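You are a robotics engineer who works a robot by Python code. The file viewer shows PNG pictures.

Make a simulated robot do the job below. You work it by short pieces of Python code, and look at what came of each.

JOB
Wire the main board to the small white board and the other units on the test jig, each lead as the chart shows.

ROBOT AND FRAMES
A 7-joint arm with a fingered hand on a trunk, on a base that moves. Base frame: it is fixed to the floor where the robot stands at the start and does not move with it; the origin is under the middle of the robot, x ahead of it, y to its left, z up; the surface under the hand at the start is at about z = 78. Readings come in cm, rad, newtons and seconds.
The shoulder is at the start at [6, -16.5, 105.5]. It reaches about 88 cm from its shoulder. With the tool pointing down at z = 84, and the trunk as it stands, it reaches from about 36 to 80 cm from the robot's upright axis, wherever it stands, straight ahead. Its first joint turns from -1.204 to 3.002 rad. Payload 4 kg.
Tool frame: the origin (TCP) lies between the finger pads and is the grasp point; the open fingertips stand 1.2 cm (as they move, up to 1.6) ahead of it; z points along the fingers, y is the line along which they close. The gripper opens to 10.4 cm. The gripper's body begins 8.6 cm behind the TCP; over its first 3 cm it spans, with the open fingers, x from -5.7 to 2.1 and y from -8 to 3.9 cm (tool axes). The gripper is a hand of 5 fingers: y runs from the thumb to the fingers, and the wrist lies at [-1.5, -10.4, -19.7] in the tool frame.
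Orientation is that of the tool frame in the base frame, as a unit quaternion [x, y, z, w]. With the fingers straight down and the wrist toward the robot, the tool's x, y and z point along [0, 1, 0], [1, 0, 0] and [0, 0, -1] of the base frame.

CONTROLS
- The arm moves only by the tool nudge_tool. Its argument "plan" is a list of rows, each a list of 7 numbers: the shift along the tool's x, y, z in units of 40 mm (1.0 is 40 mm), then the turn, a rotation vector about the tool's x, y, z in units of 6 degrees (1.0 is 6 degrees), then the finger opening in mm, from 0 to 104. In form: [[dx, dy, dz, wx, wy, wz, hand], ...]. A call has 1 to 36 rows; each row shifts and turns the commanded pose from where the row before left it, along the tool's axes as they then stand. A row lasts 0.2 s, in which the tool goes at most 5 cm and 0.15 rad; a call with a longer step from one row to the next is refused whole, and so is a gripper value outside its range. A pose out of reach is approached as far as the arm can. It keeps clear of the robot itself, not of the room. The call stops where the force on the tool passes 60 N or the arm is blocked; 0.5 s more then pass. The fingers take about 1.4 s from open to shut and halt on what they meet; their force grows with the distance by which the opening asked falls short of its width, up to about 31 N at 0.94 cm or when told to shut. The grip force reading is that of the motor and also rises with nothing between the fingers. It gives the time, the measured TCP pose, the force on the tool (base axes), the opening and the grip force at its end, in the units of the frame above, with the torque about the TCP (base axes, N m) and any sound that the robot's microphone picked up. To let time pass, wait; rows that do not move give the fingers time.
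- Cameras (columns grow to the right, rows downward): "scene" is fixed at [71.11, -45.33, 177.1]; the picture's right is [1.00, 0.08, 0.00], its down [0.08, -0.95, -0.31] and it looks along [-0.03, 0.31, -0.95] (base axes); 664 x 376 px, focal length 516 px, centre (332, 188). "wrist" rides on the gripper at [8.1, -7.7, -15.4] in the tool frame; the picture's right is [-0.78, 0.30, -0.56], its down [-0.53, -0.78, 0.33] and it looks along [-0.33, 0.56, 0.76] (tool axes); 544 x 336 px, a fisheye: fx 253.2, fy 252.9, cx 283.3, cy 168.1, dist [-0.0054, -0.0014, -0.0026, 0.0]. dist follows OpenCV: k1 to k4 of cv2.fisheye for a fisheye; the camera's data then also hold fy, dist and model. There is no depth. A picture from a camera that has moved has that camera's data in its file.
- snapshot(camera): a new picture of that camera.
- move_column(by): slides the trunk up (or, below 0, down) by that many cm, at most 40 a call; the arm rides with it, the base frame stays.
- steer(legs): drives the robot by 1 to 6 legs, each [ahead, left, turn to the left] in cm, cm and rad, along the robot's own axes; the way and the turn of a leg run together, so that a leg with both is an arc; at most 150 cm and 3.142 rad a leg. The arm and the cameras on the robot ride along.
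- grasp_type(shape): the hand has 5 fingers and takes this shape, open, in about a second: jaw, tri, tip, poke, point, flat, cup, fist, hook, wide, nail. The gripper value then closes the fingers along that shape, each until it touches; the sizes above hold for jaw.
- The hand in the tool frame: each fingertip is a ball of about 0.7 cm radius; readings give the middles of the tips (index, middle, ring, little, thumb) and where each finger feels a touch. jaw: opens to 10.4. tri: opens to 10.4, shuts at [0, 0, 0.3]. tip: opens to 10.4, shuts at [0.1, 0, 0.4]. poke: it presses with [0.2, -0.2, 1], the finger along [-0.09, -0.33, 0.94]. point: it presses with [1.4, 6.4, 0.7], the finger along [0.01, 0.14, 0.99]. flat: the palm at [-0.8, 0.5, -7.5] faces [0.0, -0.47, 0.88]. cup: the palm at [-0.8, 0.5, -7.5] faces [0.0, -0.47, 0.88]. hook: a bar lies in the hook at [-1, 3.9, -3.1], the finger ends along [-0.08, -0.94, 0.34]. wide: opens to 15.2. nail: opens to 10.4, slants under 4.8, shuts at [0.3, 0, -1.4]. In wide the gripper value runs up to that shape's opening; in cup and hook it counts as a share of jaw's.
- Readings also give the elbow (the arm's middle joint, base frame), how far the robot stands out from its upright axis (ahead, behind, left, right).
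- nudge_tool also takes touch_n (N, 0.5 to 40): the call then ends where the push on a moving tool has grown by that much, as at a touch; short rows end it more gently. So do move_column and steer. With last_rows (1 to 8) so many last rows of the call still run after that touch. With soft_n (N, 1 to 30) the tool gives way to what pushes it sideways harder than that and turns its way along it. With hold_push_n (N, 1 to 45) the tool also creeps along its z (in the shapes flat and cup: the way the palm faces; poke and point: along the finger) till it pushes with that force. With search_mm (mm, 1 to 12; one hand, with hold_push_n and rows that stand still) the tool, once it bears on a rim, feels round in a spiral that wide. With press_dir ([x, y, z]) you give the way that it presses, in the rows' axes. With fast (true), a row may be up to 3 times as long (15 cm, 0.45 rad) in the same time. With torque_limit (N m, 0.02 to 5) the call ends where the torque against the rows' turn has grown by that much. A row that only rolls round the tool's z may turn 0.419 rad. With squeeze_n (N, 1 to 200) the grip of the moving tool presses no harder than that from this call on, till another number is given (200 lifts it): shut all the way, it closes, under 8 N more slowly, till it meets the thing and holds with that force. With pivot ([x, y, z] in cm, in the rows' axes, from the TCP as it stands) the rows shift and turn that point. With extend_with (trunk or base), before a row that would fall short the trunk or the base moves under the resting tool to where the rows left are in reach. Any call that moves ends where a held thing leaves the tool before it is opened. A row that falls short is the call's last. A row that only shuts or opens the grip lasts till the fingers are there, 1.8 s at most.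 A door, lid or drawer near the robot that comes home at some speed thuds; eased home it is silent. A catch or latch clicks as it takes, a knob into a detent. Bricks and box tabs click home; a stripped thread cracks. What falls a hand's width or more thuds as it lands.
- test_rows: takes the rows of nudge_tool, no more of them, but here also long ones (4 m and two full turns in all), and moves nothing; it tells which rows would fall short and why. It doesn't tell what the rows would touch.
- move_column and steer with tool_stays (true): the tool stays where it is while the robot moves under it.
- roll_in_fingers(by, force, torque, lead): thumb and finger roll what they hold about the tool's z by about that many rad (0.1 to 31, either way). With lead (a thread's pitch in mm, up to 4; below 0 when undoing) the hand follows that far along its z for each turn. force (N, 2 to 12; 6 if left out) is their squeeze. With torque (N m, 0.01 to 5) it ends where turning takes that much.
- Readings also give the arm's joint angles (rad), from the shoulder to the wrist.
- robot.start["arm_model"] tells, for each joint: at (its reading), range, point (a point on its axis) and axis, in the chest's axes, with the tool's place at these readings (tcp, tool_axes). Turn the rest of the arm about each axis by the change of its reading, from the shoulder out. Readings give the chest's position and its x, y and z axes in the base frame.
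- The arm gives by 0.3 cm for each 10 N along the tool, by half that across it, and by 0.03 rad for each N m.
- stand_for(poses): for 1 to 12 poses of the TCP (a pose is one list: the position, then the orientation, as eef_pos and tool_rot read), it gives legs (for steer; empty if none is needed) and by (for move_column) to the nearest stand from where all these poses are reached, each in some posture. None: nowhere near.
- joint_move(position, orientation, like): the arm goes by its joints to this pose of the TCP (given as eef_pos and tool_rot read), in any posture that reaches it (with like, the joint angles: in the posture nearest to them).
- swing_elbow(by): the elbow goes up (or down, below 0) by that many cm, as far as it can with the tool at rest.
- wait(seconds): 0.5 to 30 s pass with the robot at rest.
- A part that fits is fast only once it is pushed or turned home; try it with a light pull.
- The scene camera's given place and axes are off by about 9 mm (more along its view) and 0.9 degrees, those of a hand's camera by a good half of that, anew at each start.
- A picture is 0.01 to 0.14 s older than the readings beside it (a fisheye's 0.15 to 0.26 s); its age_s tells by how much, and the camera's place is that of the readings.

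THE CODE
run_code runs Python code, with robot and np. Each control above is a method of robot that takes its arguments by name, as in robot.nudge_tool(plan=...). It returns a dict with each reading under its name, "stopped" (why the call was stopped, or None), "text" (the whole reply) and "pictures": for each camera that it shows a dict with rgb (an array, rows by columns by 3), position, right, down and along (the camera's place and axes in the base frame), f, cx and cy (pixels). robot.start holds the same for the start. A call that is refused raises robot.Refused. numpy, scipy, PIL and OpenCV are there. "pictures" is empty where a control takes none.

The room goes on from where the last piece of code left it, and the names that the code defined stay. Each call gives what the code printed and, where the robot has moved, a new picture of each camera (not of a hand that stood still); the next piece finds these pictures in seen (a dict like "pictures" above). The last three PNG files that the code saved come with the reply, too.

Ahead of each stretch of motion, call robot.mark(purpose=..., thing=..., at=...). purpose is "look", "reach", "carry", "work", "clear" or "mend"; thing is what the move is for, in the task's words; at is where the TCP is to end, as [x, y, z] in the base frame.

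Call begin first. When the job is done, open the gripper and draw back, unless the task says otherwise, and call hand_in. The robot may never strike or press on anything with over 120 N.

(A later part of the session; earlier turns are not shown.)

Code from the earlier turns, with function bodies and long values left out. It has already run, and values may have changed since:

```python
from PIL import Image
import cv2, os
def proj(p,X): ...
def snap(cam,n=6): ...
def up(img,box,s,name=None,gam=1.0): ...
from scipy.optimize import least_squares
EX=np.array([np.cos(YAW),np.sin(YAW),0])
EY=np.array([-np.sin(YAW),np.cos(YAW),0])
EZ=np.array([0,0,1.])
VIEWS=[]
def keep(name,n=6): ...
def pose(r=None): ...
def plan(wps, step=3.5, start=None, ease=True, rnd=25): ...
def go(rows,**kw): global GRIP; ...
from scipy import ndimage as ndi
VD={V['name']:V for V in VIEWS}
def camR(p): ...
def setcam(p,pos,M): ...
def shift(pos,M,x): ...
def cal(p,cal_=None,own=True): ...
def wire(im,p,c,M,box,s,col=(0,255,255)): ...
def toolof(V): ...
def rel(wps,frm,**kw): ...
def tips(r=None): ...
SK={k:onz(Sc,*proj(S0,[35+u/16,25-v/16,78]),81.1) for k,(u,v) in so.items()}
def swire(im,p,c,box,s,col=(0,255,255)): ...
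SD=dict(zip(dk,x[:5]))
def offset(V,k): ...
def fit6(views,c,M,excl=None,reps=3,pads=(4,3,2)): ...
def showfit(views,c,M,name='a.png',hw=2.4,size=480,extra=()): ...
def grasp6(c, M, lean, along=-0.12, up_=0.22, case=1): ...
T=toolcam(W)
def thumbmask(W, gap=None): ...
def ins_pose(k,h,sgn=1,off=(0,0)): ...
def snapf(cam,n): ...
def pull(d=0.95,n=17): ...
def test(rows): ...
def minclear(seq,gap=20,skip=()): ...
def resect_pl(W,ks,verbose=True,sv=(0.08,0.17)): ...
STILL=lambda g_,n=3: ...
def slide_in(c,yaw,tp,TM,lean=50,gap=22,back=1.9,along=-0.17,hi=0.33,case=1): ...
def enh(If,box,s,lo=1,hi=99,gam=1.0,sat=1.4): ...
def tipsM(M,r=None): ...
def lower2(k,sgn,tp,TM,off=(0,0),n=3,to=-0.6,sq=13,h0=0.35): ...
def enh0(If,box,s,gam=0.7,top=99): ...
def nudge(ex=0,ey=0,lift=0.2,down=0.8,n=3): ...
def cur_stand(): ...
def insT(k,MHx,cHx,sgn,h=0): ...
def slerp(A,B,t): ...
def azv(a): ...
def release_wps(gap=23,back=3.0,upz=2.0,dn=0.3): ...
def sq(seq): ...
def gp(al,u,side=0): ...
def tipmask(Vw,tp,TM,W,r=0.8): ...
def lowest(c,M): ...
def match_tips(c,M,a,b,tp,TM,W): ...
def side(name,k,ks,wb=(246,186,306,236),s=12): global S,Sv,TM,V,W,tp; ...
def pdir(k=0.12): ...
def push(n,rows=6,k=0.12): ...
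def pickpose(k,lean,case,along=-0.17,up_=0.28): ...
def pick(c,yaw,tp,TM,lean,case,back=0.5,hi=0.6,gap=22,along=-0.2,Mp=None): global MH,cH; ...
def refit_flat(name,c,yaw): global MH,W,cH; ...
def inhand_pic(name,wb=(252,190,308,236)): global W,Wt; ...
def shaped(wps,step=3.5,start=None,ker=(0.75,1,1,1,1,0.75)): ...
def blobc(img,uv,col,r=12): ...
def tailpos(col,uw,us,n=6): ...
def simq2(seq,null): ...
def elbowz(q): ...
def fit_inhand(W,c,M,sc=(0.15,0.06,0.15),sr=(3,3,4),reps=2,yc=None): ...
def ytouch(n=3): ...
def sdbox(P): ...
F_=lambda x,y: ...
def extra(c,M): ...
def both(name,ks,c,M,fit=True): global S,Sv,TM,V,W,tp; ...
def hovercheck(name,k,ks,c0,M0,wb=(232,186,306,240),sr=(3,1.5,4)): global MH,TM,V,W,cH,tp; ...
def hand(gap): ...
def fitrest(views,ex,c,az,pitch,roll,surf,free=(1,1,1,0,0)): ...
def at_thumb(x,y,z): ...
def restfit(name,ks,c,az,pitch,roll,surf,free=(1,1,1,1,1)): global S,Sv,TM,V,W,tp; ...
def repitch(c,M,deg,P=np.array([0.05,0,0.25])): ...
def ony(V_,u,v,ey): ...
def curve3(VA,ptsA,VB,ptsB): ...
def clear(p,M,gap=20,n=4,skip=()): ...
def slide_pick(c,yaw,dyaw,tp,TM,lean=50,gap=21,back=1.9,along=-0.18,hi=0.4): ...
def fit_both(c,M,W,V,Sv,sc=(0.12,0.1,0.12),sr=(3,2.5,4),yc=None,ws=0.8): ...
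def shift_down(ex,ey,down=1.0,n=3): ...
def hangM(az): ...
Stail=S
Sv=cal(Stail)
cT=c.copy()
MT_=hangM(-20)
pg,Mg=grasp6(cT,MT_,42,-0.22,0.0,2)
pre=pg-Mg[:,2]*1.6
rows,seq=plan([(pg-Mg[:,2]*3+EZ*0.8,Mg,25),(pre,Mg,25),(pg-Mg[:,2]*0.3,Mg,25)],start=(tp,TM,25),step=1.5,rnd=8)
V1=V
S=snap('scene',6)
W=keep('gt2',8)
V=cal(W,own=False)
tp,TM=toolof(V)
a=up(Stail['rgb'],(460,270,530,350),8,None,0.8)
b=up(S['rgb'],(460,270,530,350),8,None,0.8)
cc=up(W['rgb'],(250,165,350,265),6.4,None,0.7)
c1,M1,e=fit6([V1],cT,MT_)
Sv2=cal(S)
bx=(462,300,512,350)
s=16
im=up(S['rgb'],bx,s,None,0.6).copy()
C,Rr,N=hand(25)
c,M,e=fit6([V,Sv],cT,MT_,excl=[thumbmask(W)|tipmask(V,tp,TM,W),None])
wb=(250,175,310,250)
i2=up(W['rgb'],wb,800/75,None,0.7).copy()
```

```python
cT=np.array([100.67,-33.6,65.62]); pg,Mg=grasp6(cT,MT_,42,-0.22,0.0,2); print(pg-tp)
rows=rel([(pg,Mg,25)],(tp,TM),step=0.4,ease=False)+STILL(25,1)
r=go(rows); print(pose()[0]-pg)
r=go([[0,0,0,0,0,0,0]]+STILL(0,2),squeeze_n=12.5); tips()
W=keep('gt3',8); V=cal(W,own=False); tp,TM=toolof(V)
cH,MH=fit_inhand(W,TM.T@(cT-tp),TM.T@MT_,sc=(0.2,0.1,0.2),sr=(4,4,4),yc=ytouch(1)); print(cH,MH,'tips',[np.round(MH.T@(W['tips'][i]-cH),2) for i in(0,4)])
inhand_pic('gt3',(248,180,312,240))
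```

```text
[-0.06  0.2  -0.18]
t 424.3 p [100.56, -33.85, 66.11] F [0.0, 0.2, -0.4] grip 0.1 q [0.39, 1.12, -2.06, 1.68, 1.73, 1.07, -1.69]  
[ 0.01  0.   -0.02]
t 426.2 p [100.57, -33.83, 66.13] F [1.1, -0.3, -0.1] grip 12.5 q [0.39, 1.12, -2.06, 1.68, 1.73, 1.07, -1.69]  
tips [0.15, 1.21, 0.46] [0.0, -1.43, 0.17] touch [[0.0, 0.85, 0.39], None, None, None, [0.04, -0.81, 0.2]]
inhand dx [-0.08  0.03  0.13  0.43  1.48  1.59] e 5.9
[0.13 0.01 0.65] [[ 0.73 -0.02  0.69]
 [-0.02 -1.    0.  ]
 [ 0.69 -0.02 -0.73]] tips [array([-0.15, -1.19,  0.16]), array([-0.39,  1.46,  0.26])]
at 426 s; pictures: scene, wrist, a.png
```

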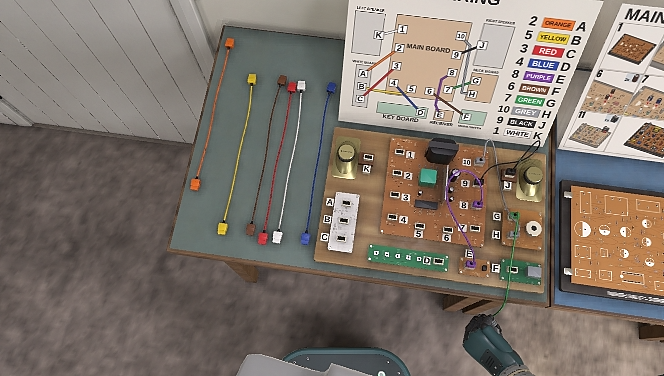

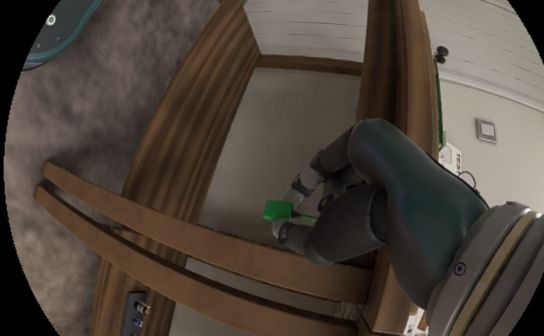

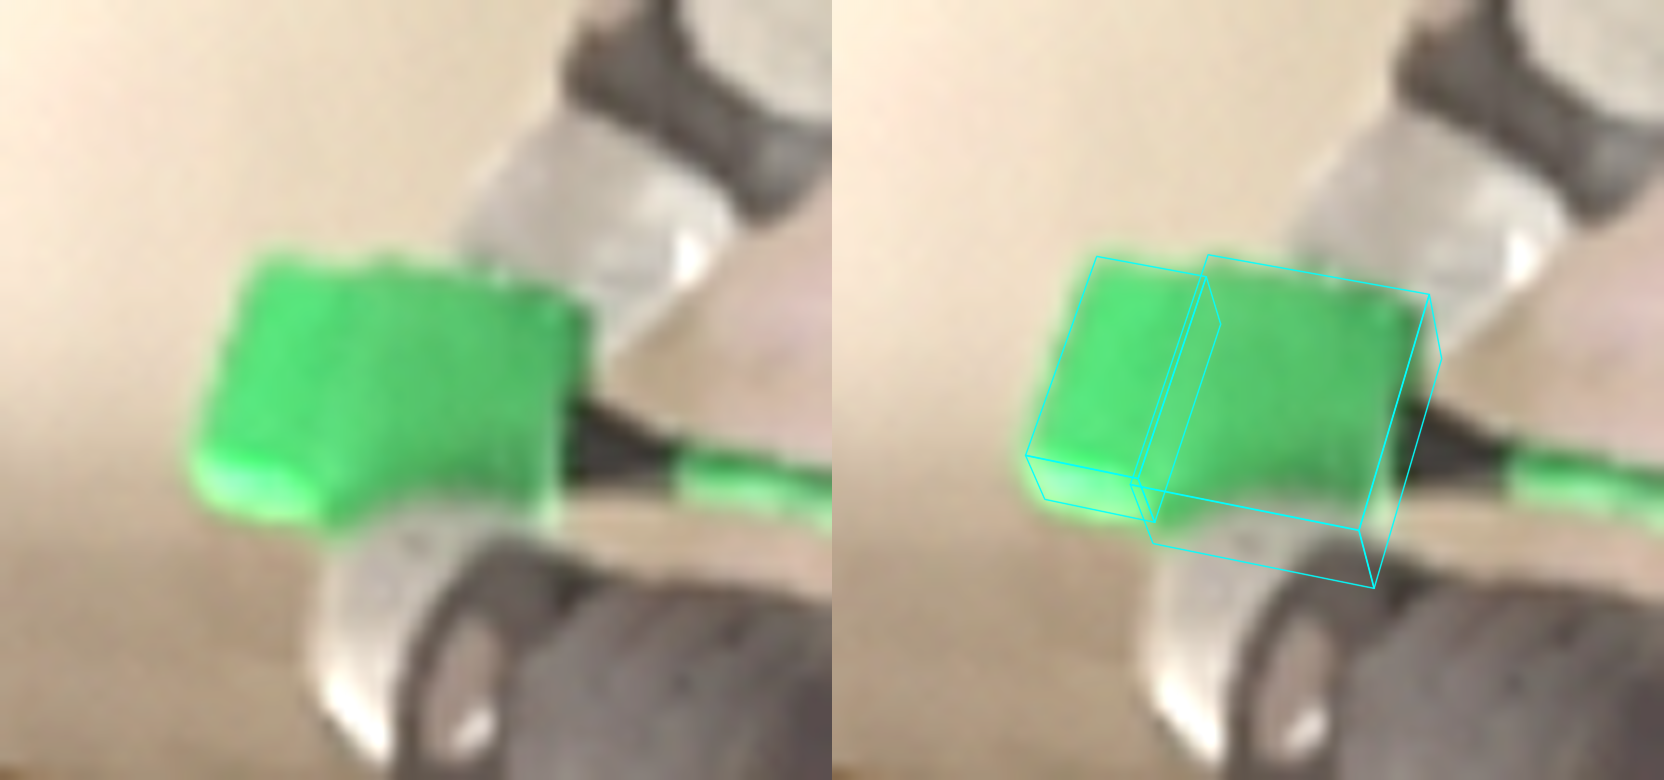

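```python
ph,Mh=ins_pose('7',1.1,1); print(ph,Mh)
p0,M0=pose()
wps=[(p0+np.array([0,-2.5,6.]),M0,0),((99.3,-36,86),Mh,0),((97,-28,91),Mh,0),(ph+np.array([0.4,-1.5,3.5]),Mh,0),(ph,Mh,0)]
rows,seq=shaped(wps,step=3.2); print(len(rows),minclear(seq,16)); o=sq(seq); test(rows)
print(clear(*ins_pose('7',-0.85,1),16))
```

```text
[ 94.63 -18.81  84.15] [[-0.06 -1.    0.02]
 [-0.69  0.05  0.73]
 [-0.73  0.02 -0.69]]
19 (2.12, 'S7', 'idxtip', 18)
n 19 min margin 0.18 at 11 [ 0.23  1.79 -1.44  2.33  1.44  0.47 -1.56] end 0.42 [ 0.31  1.48 -1.25  2.1   1.75  0.2  -1.78] err 0.00
[(0.31, 'S7', 'idxtip'), (1.3, 'main', 'thb'), (1.37, 'Hlab', 'thbtip'), (1.85, 'S6', 'idx')]
at 426 s; pictures: scene, wrist
```

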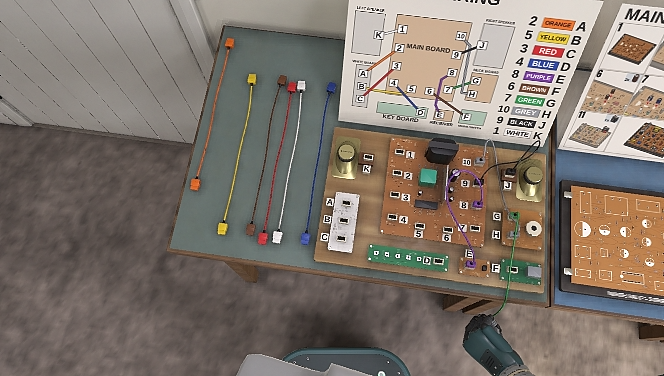

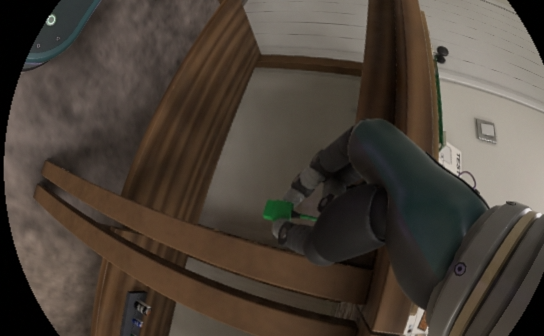

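```python
wps=[(p0+np.array([0,-2.5,6.]),M0,0),((100,-36,86),Mh,0),((99.5,-27,90.5),Mh,0),(ph+np.array([2,-1.2,3.2]),Mh,0),(ph,Mh,0)]
rows,seq=shaped(wps,step=3.2); print(len(rows),minclear(seq,16)); o=sq(seq)
if test(rows):
    robot.mark(purpose="carry",thing="green lead's second plug to socket 7",at=[float(v) for v in ph])
    r=go(rows+STILL(0,2),squeeze_n=13); tips()
```

```text
19 (2.12, 'S7', 'idxtip', 18)
n 19 min margin 0.23 at 10 [ 0.19  1.81 -1.5   2.28  1.3   0.56 -1.46] end 0.42 [ 0.31  1.48 -1.25  2.1   1.75  0.2  -1.78] err 0.00
t 431.3 p [94.65, -18.65, 84.13] F [0.1, 0.0, 0.5] grip 12.9 q [0.76, 1.49, -1.73, 2.1, 1.71, 0.25, -1.72]  
tips [0.15, 1.21, 0.46] [0.0, -1.43, 0.17] touch [[0.08, 0.76, 0.38], None, None, None, [0.11, -0.85, 0.28]]
at 431 s; pictures: scene, wrist
```

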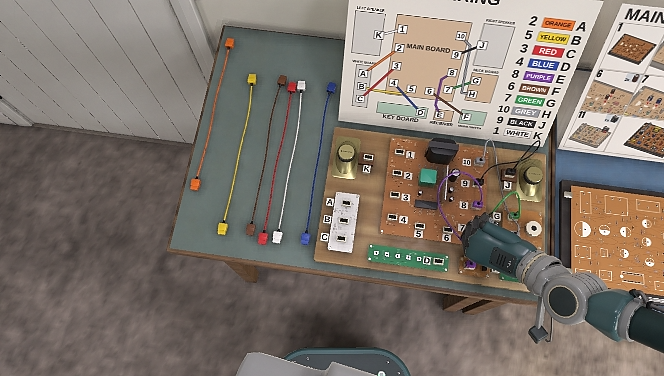

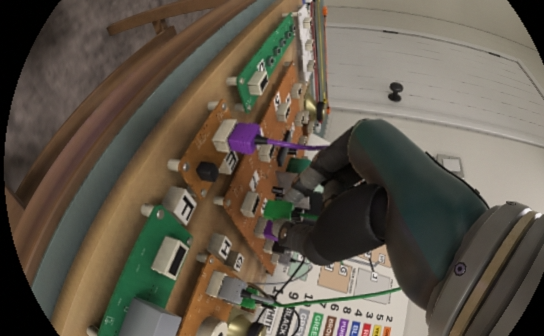

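```python
c0,M0_=cH.copy(),MH.copy()
hovercheck('g7a','7',['F','D','7','5'],c0,M0_,wb=(232,180,306,236))
```

```text
inhand dx [ 0.01 -0.01 -0.03 -0.57  0.26  1.21] e 9.7
cH [0.14 0.01 0.62] tips [array([-0.16, -1.2 ,  0.12]), array([-0.35,  1.45,  0.24])]
resect  F(-0.6,-1.7|23) D(2.2,-0.7|18) 7(-0.7,-1.5|14) 5(0.4,-4.6|16) 
  x [-0.01  0.02  0.01 -0.23  0.   -0.33] res [0.1 1.8 0.6 3.4]
nose tip - socket (ex,ey,z): 0.12 0.19 1.12  nose lean x 1.2 y 0.4 yaw 0.8  tool-reading [0.07 0.05 0.02]
at 431 s; pictures: a.png
```

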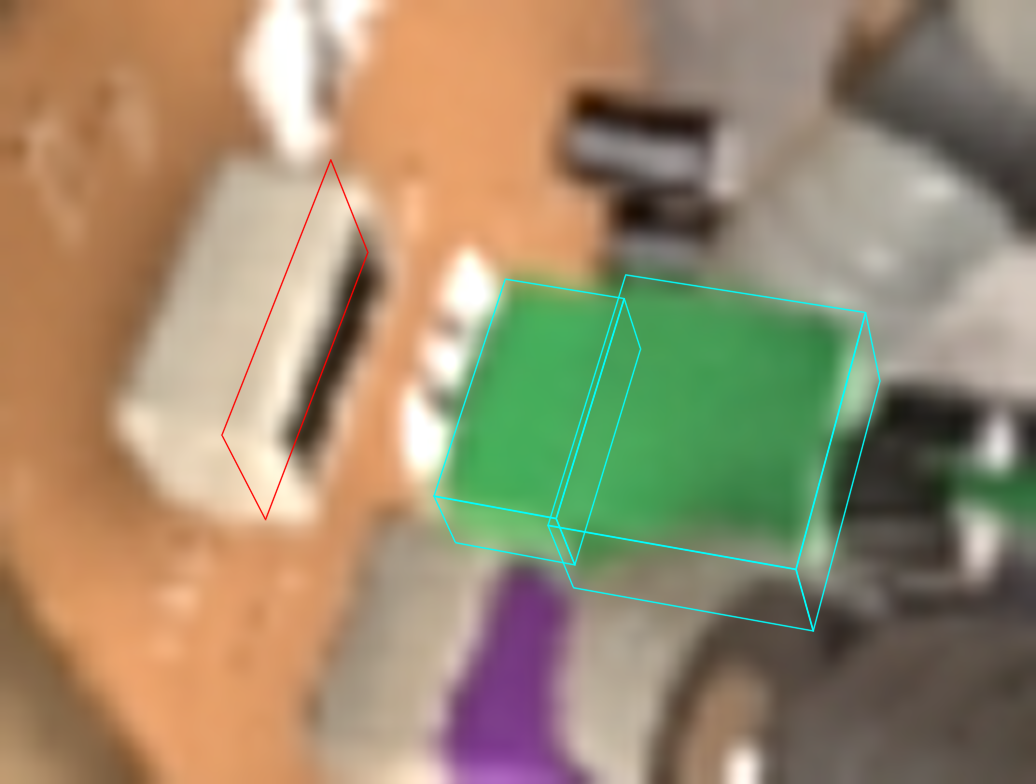

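```python
print(SD)
V0=cal(W,own=False); tl=[]
for k in ['7','F','D','E','H','6']:
    u,v=proj(V0,SK[k]).astype(int); h=28; bx=(u-h,v-h,u+h,v+h); im=enh0(W['rgb'],bx,9,0.8); swire(im,V0,SK[k],bx,9,(255,0,0)); tl.append(im)
Image.fromarray(np.vstack([np.hstack(tl[:3]),np.hstack(tl[3:])])).save('a.png'); print(V0['position'])
```

```text
{'Wo': np.float64(1.8428099556438595), 'To': np.float64(1.024949044939973), 'Wi': np.float64(1.3963629363385537), 'Ti': np.float64(0.6328163313704736), 'H': np.float64(0.5690933502103017)}
[102.08 -35.99  88.34]
at 431 s; pictures: a.png
```

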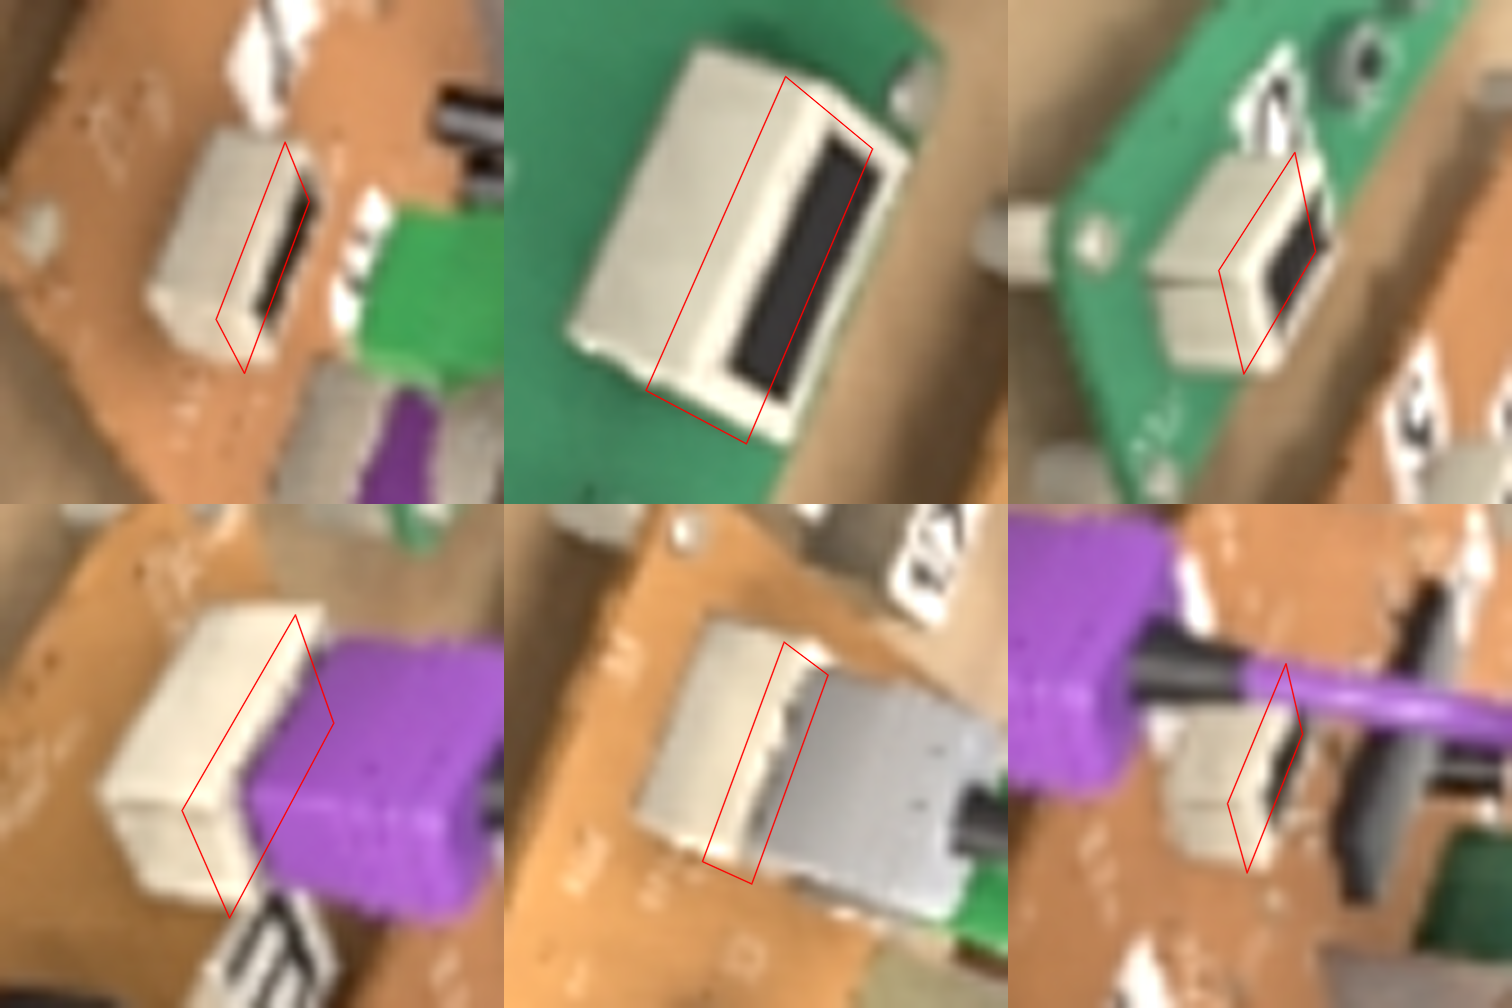

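```python
Wf=snapf('wrist',12)
def darkc(img,V_,k,search=5):
    # centre of the dark opening of a socket: match the projected opening (dark) and its rim (bright)
    g=img.astype(np.float32).mean(2); ss=6
    def quad(w_,t_): return proj(V_,np.array([SK[k]+EX*a*w_/2+EY*b*t_/2 for a,b in((-1,-1),(1,-1),(1,1),(-1,1))]))
    qi,qo=quad(SD['Wi'],SD['Ti']),quad(SD['Wo'],SD['To']); uv=proj(V_,SK[k])
    x0,y0=np.floor(qo.min(0)-search-3).astype(int); x1,y1=np.ceil(qo.max(0)+search+3).astype(int); G=g[y0:y1,x0:x1]
    def ren(q,d):
        m=np.zeros(((y1-y0)*ss,(x1-x0)*ss),np.uint8); cv2.fillConvexPoly(m,np.round(((q+d-[x0,y0]+0.5)*ss-0.5)*16).astype(np.int32),255,8,4)
        return ndi.gaussian_filter(cv2.resize(m.astype(np.float32)/255,(x1-x0,y1-y0),interpolation=cv2.INTER_AREA),0.6)
    def sc(d):
        a=ren(qi,d); w=ren(qo,d); am=(w*a).sum()/w.sum(); gm=(w*G).sum()/w.sum()
        return (w*(a-am)*(G-gm)).sum()/np.sqrt((w*(a-am)**2).sum()*(w*(G-gm)**2).sum())
    best=min(((sc(np.array([a,b],float)),a,b) for a in range(-search,search+1) for b in range(-search,search+1))); d=np.array(best[1:],float)
    for st in (0.5,0.25,0.12):
        best=min(((sc(d+[a*st,b*st]),a*st,b*st) for a in(-1,0,1) for b in(-1,0,1))); d=d+best[1:]
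    return uv+d,best[0]
def resect2(W,ks,img=None,verbose=True,sv=(0.1,0.2)):
    V_=cal(W,own=False); P=[];U=[];s=''
    for k in ks:
        m,e=darkc(W['rgb'] if img is None else img,V_,k); P.append(SK[k]); U.append(m); s+=' %s(%.1f,%.1f|%.2f)'%(k,*(m-proj(V_,SK[k])),e)
    P=np.array(P);U=np.array(U); cam=lambda x:setcam(V_,*shift(V_['position'],camR(V_),x))
    sol=least_squares(lambda x:np.r_[((proj(cam(x),P)-U)/0.3).ravel(),x/np.repeat(sv,3)],np.zeros(6),loss='soft_l1',f_scale=1.5)
    if verbose: print('resect2',s,'\n  x',np.round(sol.x,2),'res',np.round(np.linalg.norm(proj(cam(sol.x),P)-U,axis=1),1))
    return cam(sol.x)
V=resect2(W,['F','D','7'],Wf); tp,TM=offset(V,'7')
tl=[]
for k in ['7','F','D','E','H','6']:
    u,v=proj(V,SK[k]).astype(int); h=28; bx=(u-h,v-h,u+h,v+h); im=enh0(Wf,bx,9,0.8); swire(im,V,SK[k],bx,9,(255,0,0)); tl.append(im)
Image.fromarray(np.vstack([np.hstack(tl[:3]),np.hstack(tl[3:])])).save('a.png')
```

```text
resect2  F(4.5,0.5|-0.94) D(3.0,0.0|-0.90) 7(2.8,-0.6|-0.94) 
  x [-0.2  -0.04 -0.03 -0.16 -0.06  0.03] res [0.2 0.1 0.4]
nose tip - socket (ex,ey,z): 0.13 0.07 0.90  nose lean x 1.0 y 0.1 yaw 0.8  tool-reading [ 0.09 -0.06 -0.2 ]
at 431 s; pictures: a.png
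```

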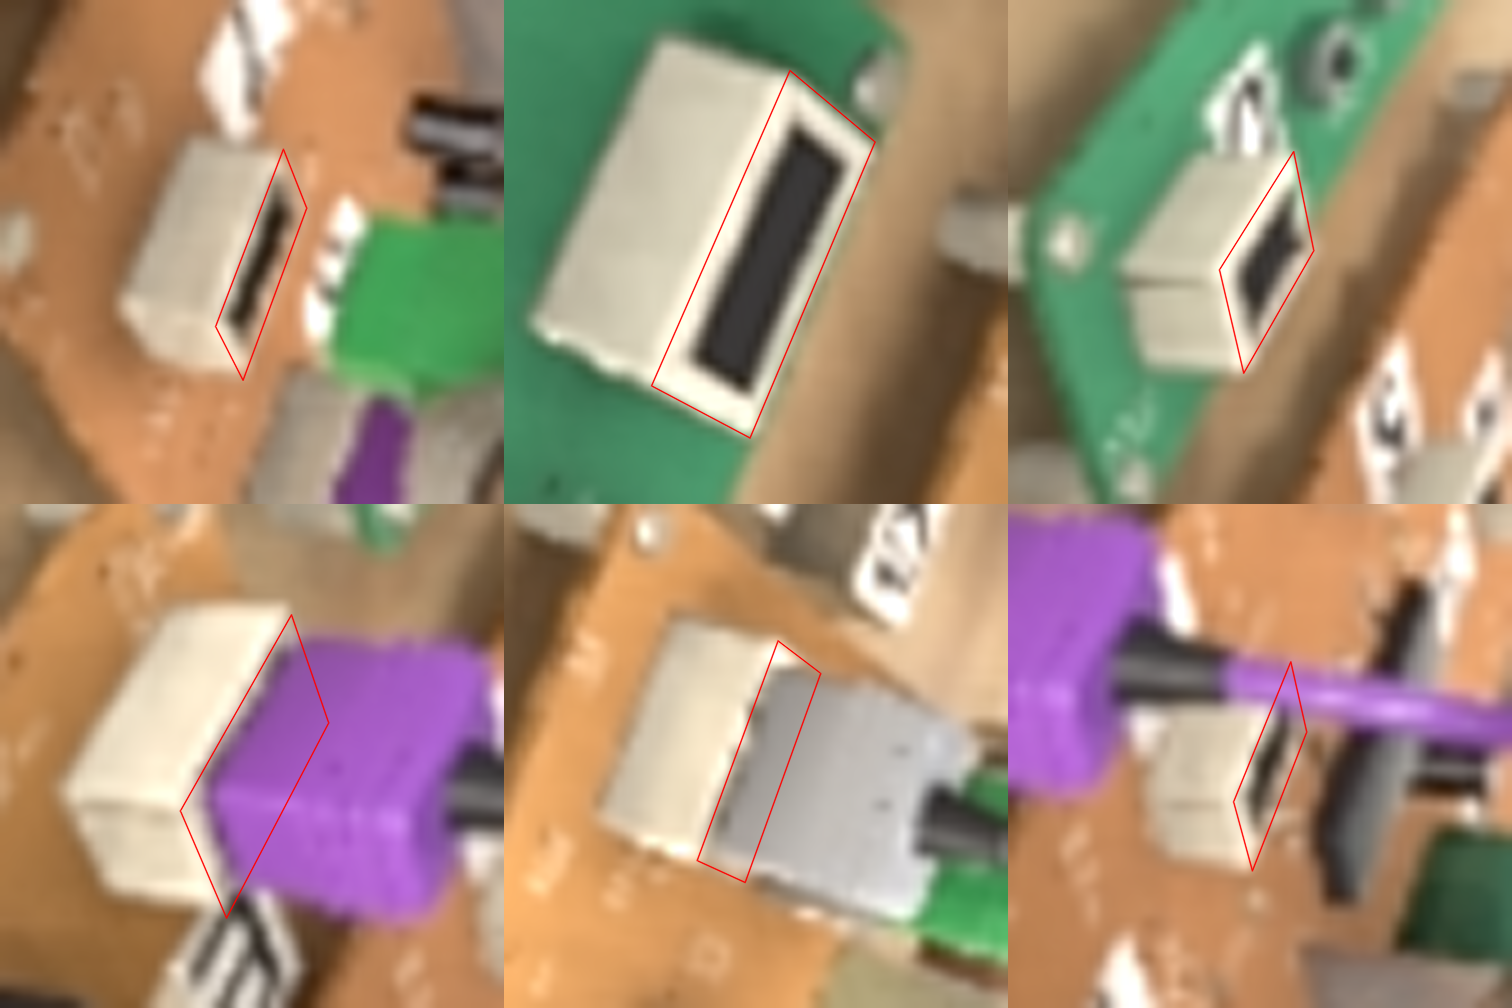

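```python
robot.mark(purpose="work",thing="green lead's plug into socket 7",at=[float(v) for v in ins_pose('7',-0.85,1)[0]])
zr=lower2('7',1,tp,TM,off=(0,0.05))
def side2(name,k,ks,wb=(246,186,306,236),s=14):
    global W,V,tp,TM,Wf
    W=keep(name,4); VD[name]=W; Wf=snapf('wrist',10); V=resect2(W,ks,Wf); tp,TM=offset(V,k)
    im=enh0(Wf,wb,s,0.75); i2=im.copy(); swire(i2,V,SK[k],wb,s,(255,0,0)); wire(i2,T,cH,MH,wb,s)
    Image.fromarray(np.hstack([im,i2])).save('a.png')
side2('g7b','7',['F','D'])
```

```text
t 434.0 p [94.4, -18.87, 83.18] F [0.6, -0.6, 0.6] grip 13.1 q [0.74, 1.46, -1.73, 2.08, 1.69, 0.28, -1.7]  STOP stopped in row 11: the force on the tool changed by as much 
depth -0.06 []
resect2  F(3.1,2.6|-0.94) D(2.4,-0.4|-0.88) 
  x [-0.18 -0.05  0.15 -0.06 -0.05  0.13] res [0.1 0.1]
nose tip - socket (ex,ey,z): -0.28 -0.05 -0.09  nose lean x -0.0 y -0.2 yaw 0.0  tool-reading [-0.05  0.07 -0.23]
at 434 s; pictures: scene, wrist, a.png
```

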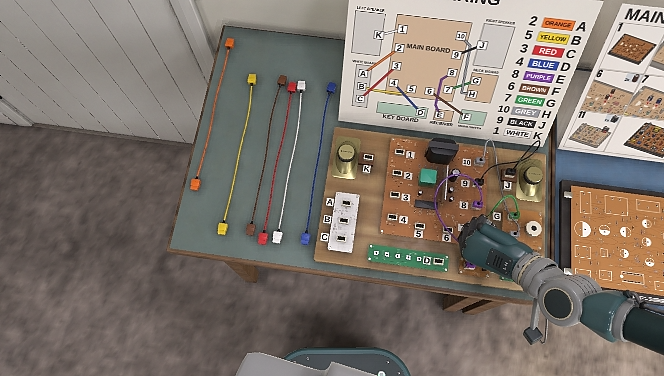

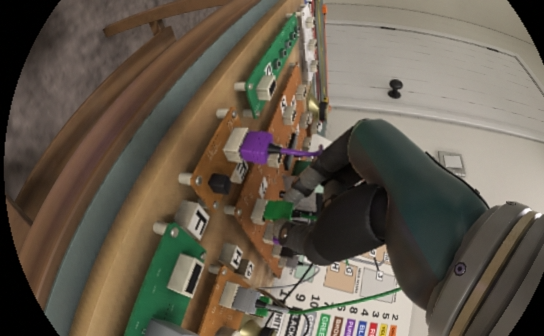

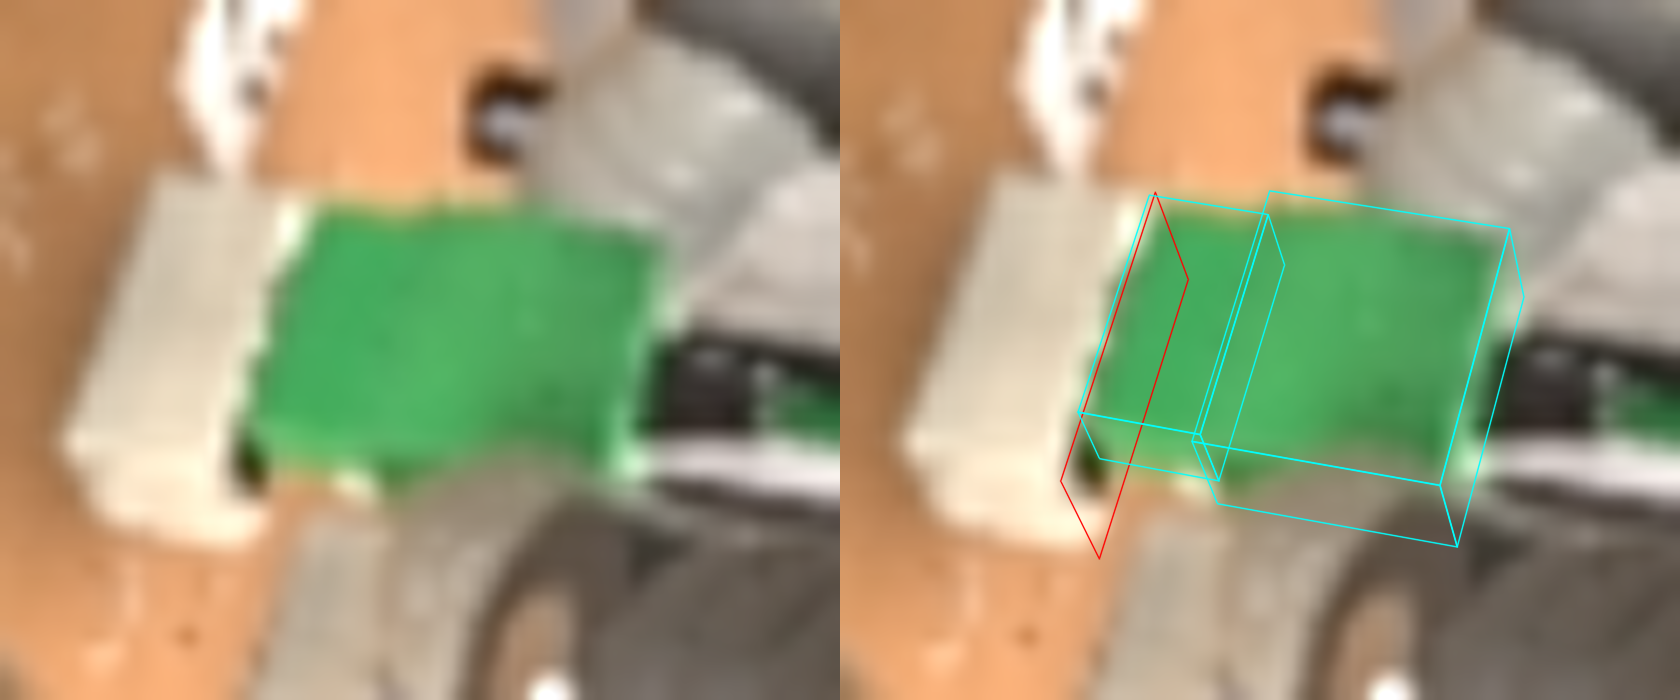

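```python
nudge(ex=0.19,ey=0.03,lift=0.25,down=0.6); side2('g7c','7',['F','D'])
```

```text
t 436.6 p [94.62, -18.72, 82.99] F [1.0, 0.5, 2.0] grip 13.1 q [0.74, 1.46, -1.73, 2.07, 1.67, 0.28, -1.67]  STOP stopped in row 10: the force on the tool changed by as much 
moved ex 0.21 ey 0.16 depth -0.25
resect2  F(1.4,1.6|-0.94) D(0.5,0.6|-0.87) 
  x [-0.06 -0.06  0.02  0.    0.01  0.12] res [0.1 0.1]
nose tip - socket (ex,ey,z): -0.06 0.02 -0.12  nose lean x -0.0 y -0.1 yaw 0.1  tool-reading [-0.04 -0.03 -0.07]
at 437 s; pictures: scene, wrist, a.png
```

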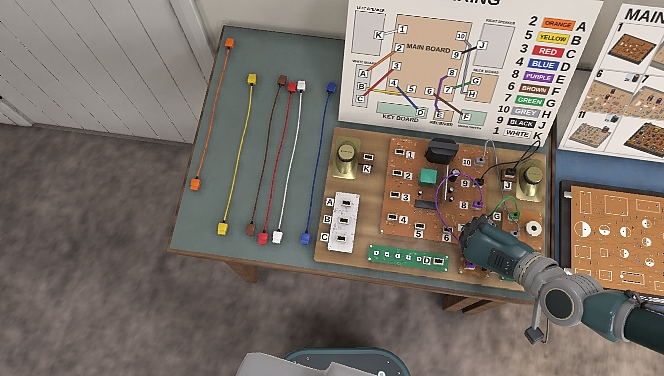

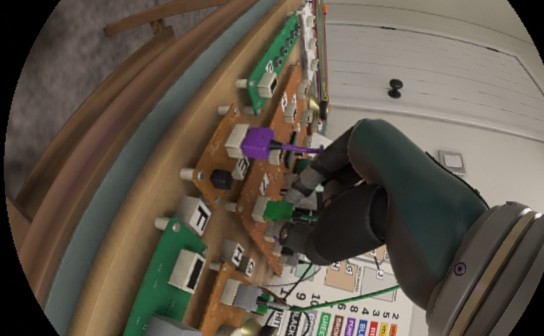

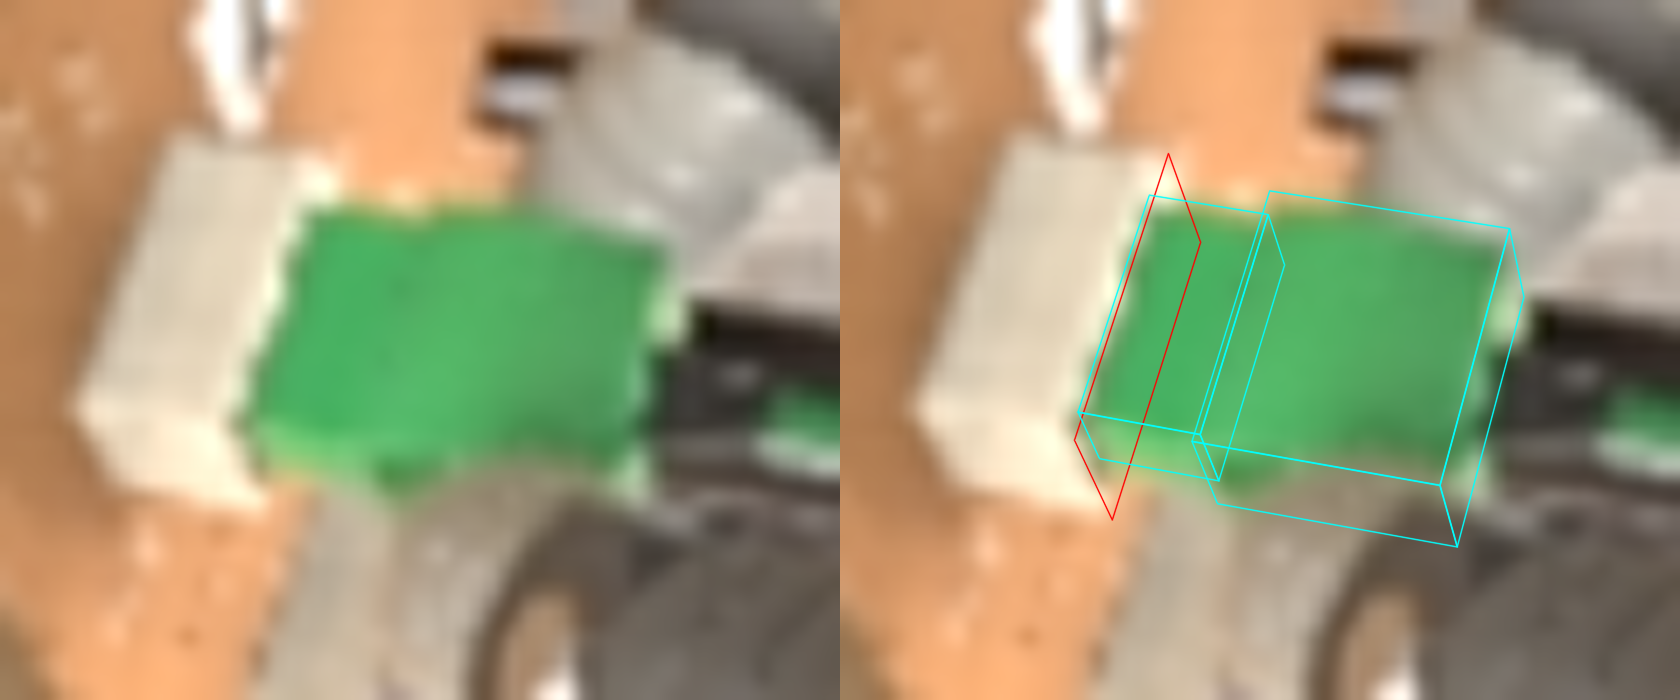

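```python
zr=pose()[0][2]+0.1
push(7.5,6,0.05); side2('g7d','7',['F','D'])
```

```text
t 438.1 p [94.61, -18.71, 82.77] F [0.9, 1.1, 7.1] grip 12.9 q [0.74, 1.46, -1.73, 2.06, 1.65, 0.29, -1.66]  
push 7.5: depth -0.32 moved ex -0.01 ey 0.01 tq [0.02, 0.05, 0.02]
resect2  F(-0.6,-0.1|-0.94) D(0.1,-0.9|-0.87) 
  x [ 0.    0.03  0.07 -0.04 -0.02 -0.05] res [0.  0.1]
nose tip - socket (ex,ey,z): -0.04 0.14 -0.28  nose lean x -0.1 y 0.1 yaw -0.1  tool-reading [-0.    0.08 -0.01]
at 438 s; pictures: scene, wrist, a.png
```

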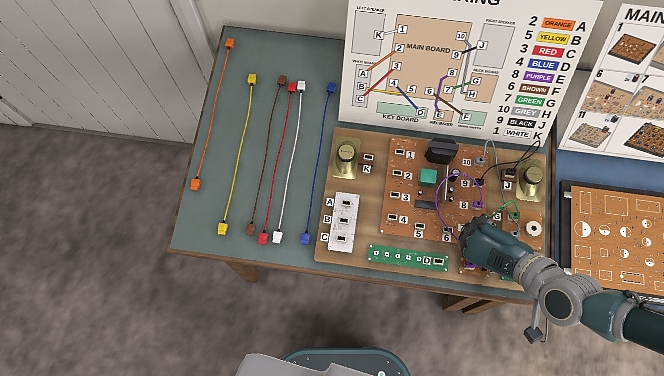

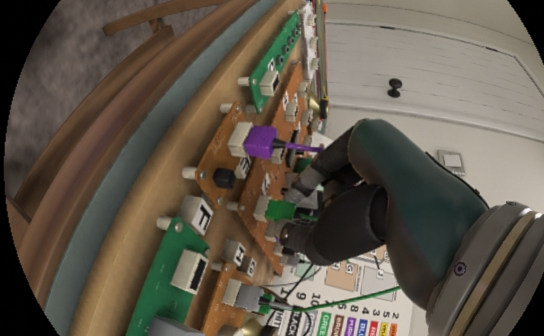

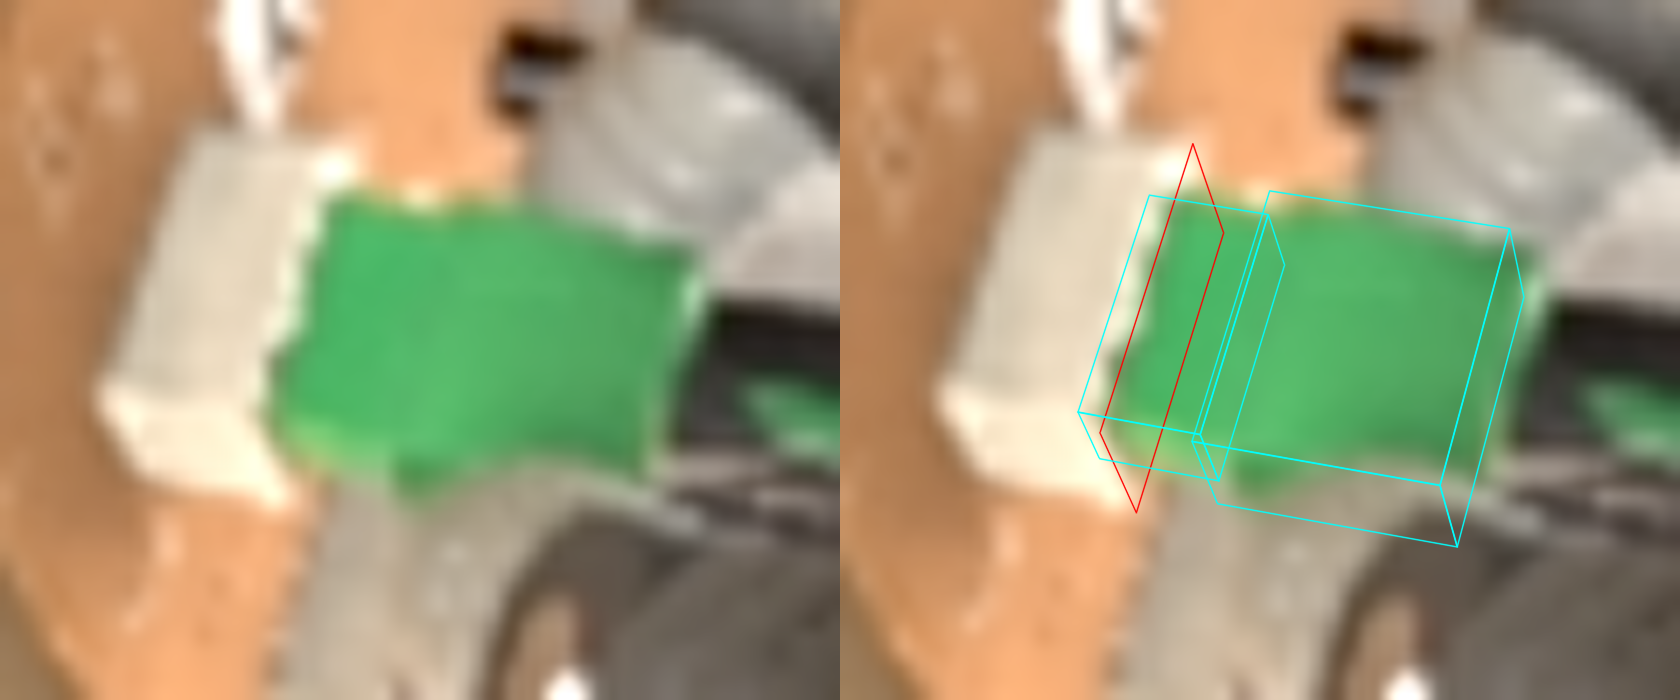

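```python
import matplotlib; matplotlib.use('Agg'); import matplotlib.pyplot as plt
def prof(img,V_,k,ys=np.arange(-2.6,2.0,0.05),xs=np.arange(-0.45,0.46,0.03)):
    P=SK[k]+xs[None,:,None]*EX+ys[:,None,None]*EY; uv=proj(V_,P).astype(np.float32)
    return ys,cv2.remap(img.astype(np.float32),uv[...,0],uv[...,1],cv2.INTER_CUBIC).mean(1)
fig,ax=plt.subplots(2,2,figsize=(15,9))
for a_,nm in zip(ax.ravel(),['g7a','g7b','g7c','g7d']):
    Wx=VD[nm]; Vx=resect2(Wx,['F','D']+(['7'] if nm=='g7a' else []),verbose=False); ys,p_=prof(Wx['rgb'],Vx,'7')
    for i,c_ in enumerate('rgb'): a_.plot(ys,p_[:,i],c_)
    a_.plot(ys,p_@[.299,.587,.114],'k'); a_.grid(); a_.set_title(nm)
    for v in(-.51,-.316,.316,.51): a_.axvline(v,color='gray')
fig.savefig('a.png',dpi=100); plt.close(fig)
```

```text
Traceback (most recent call last):
  File "code238", line 1, in <module>
    import matplotlib; matplotlib.use('Agg'); import matplotlib.pyplot as plt
    ^^^^^^^^^^^^^^^^^
ModuleNotFoundError: No module named 'matplotlib'
at 438 s; pictures: none, as the robot has not moved
```

```python
def prof(img,V_,k,ys=np.arange(-2.6,2.0,0.05),xs=np.arange(-0.45,0.46,0.03)):
    P=SK[k]+xs[None,:,None]*EX+ys[:,None,None]*EY; uv=proj(V_,P).astype(np.float32)
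    return ys,cv2.remap(img.astype(np.float32),uv[...,0],uv[...,1],cv2.INTER_CUBIC).mean(1)
def plotp(ys,p_,title,w=800,h=400):
    im=np.full((h,w,3),255,np.uint8); X=lambda y:(y-ys[0])/(ys[-1]-ys[0])*w
    for v in(-.51,-.316,.316,.51): cv2.line(im,(int(X(v)),0),(int(X(v)),h),(160,160,160),1)
    for v in range(0,256,50): cv2.line(im,(0,int(h-v*h/255)),(w,int(h-v*h/255)),(220,220,220),1)
    for v,col in zip(list(p_.T)+[p_@[.299,.587,.114]],[(255,0,0),(0,160,0),(0,0,255),(0,0,0)]): cv2.polylines(im,[np.c_[X(ys),h-v*h/255].astype(np.int32)],False,col,2)
    cv2.putText(im,title,(10,25),0,0.8,(0,0,0),2); return im
tl=[]
for nm in ['g7a','g7b','g7c','g7d']:
    Wx=VD[nm]; Vx=resect2(Wx,['F','D']+(['7'] if nm=='g7a' else []),verbose=False); tl.append(plotp(*prof(Wx['rgb'],Vx,'7'),nm))
Image.fromarray(np.vstack([np.hstack(tl[:2]),np.hstack(tl[2:])])).save('a.png')
```

```text
at 438 s; pictures: a.png
```

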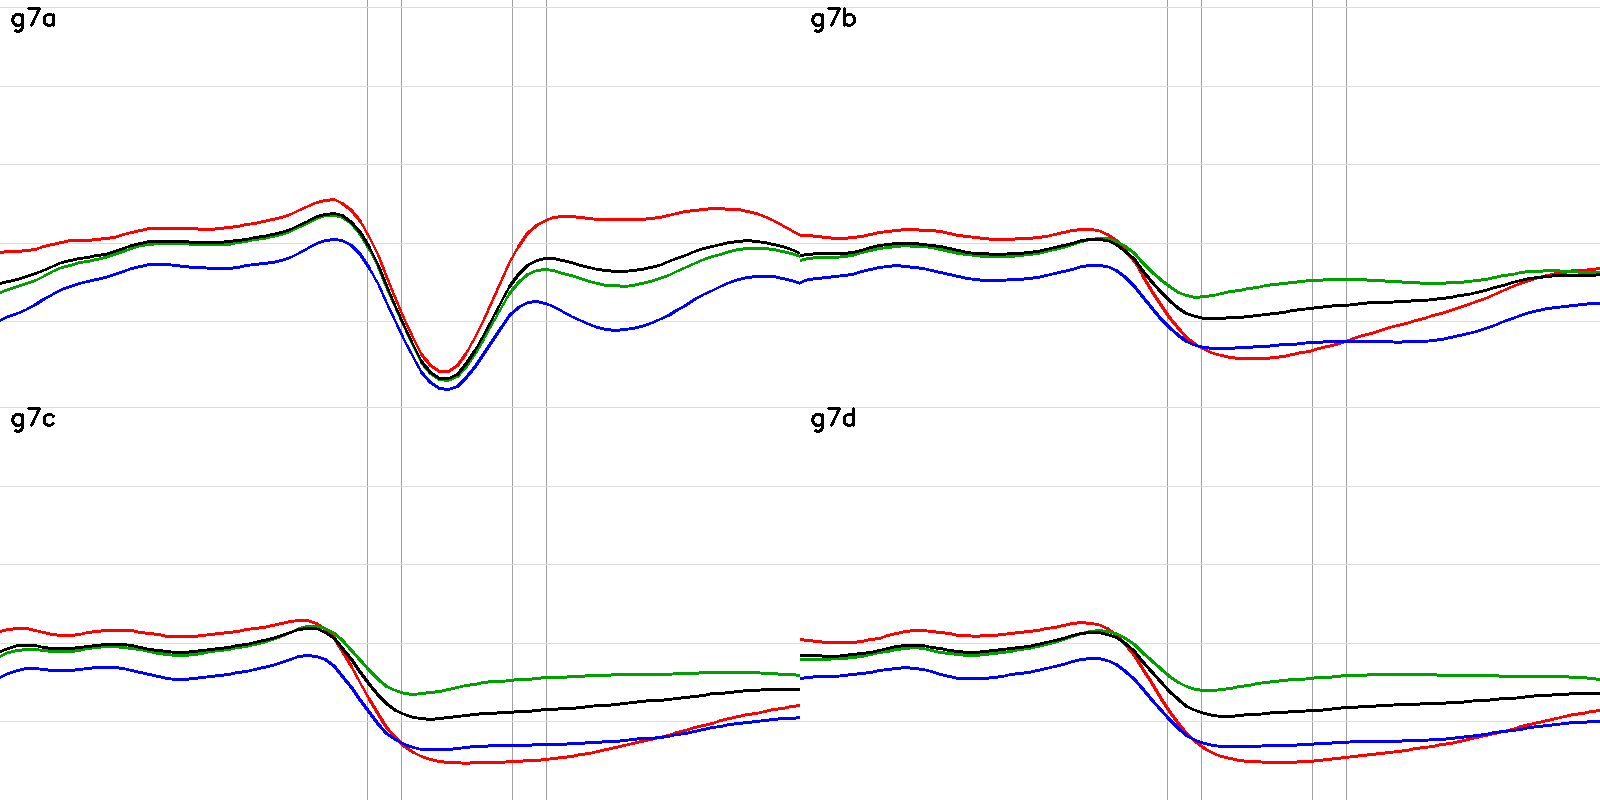

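```python
def profz(img,V_,k,zs=np.arange(-1.4,0.6,0.01),xs=np.arange(-0.3,0.6,0.03)):
    P=SK[k]-EY*0.51+xs[None,:,None]*EX+zs[:,None,None]*EZ; uv=proj(V_,P)
    out=np.stack([ndi.map_coordinates(img[...,i].astype(float),[uv[...,1],uv[...,0]],order=3).mean(1) for i in range(3)],1); return zs,out
tl=[]
for nm in ['g7a','g7b','g7c','g7d']:
    Wx=VD[nm]; Vx=resect2(Wx,['F','D']+(['7'] if nm=='g7a' else []),verbose=False); zs,p_=profz(Wx['rgb'],Vx,'7'); tl.append(plotp(zs,p_*2,nm))
    d=Vx['position']-SK['7']; te=d[2]/abs(d@EY)
    g=np.gradient(p_,axis=0); m=zs<-0.4; zb=zs[m][g[m,2].argmax()]; m=zs>-0.3
    print(nm,'tan %.2f'%te,'base(B) %.2f'%zb,'fall R %.2f G %.2f B %.2f'%tuple(zs[m][g[m,i].argmin()] for i in range(3)),'diff B %.2f'%(zs[m][g[m,2].argmin()]-zb))
Image.fromarray(np.vstack([np.hstack(tl[:2]),np.hstack(tl[2:])])).save('a.png')
```

```text
g7a tan 0.41 base(B) -0.91 fall R 0.06 G 0.06 B 0.06 diff B 0.97
g7b tan 0.34 base(B) -0.94 fall R -0.03 G -0.04 B -0.03 diff B 0.91
g7c tan 0.34 base(B) -0.93 fall R -0.02 G -0.02 B -0.02 diff B 0.91
g7d tan 0.33 base(B) -0.93 fall R -0.04 G -0.05 B -0.04 diff B 0.89
at 438 s; pictures: a.png
```

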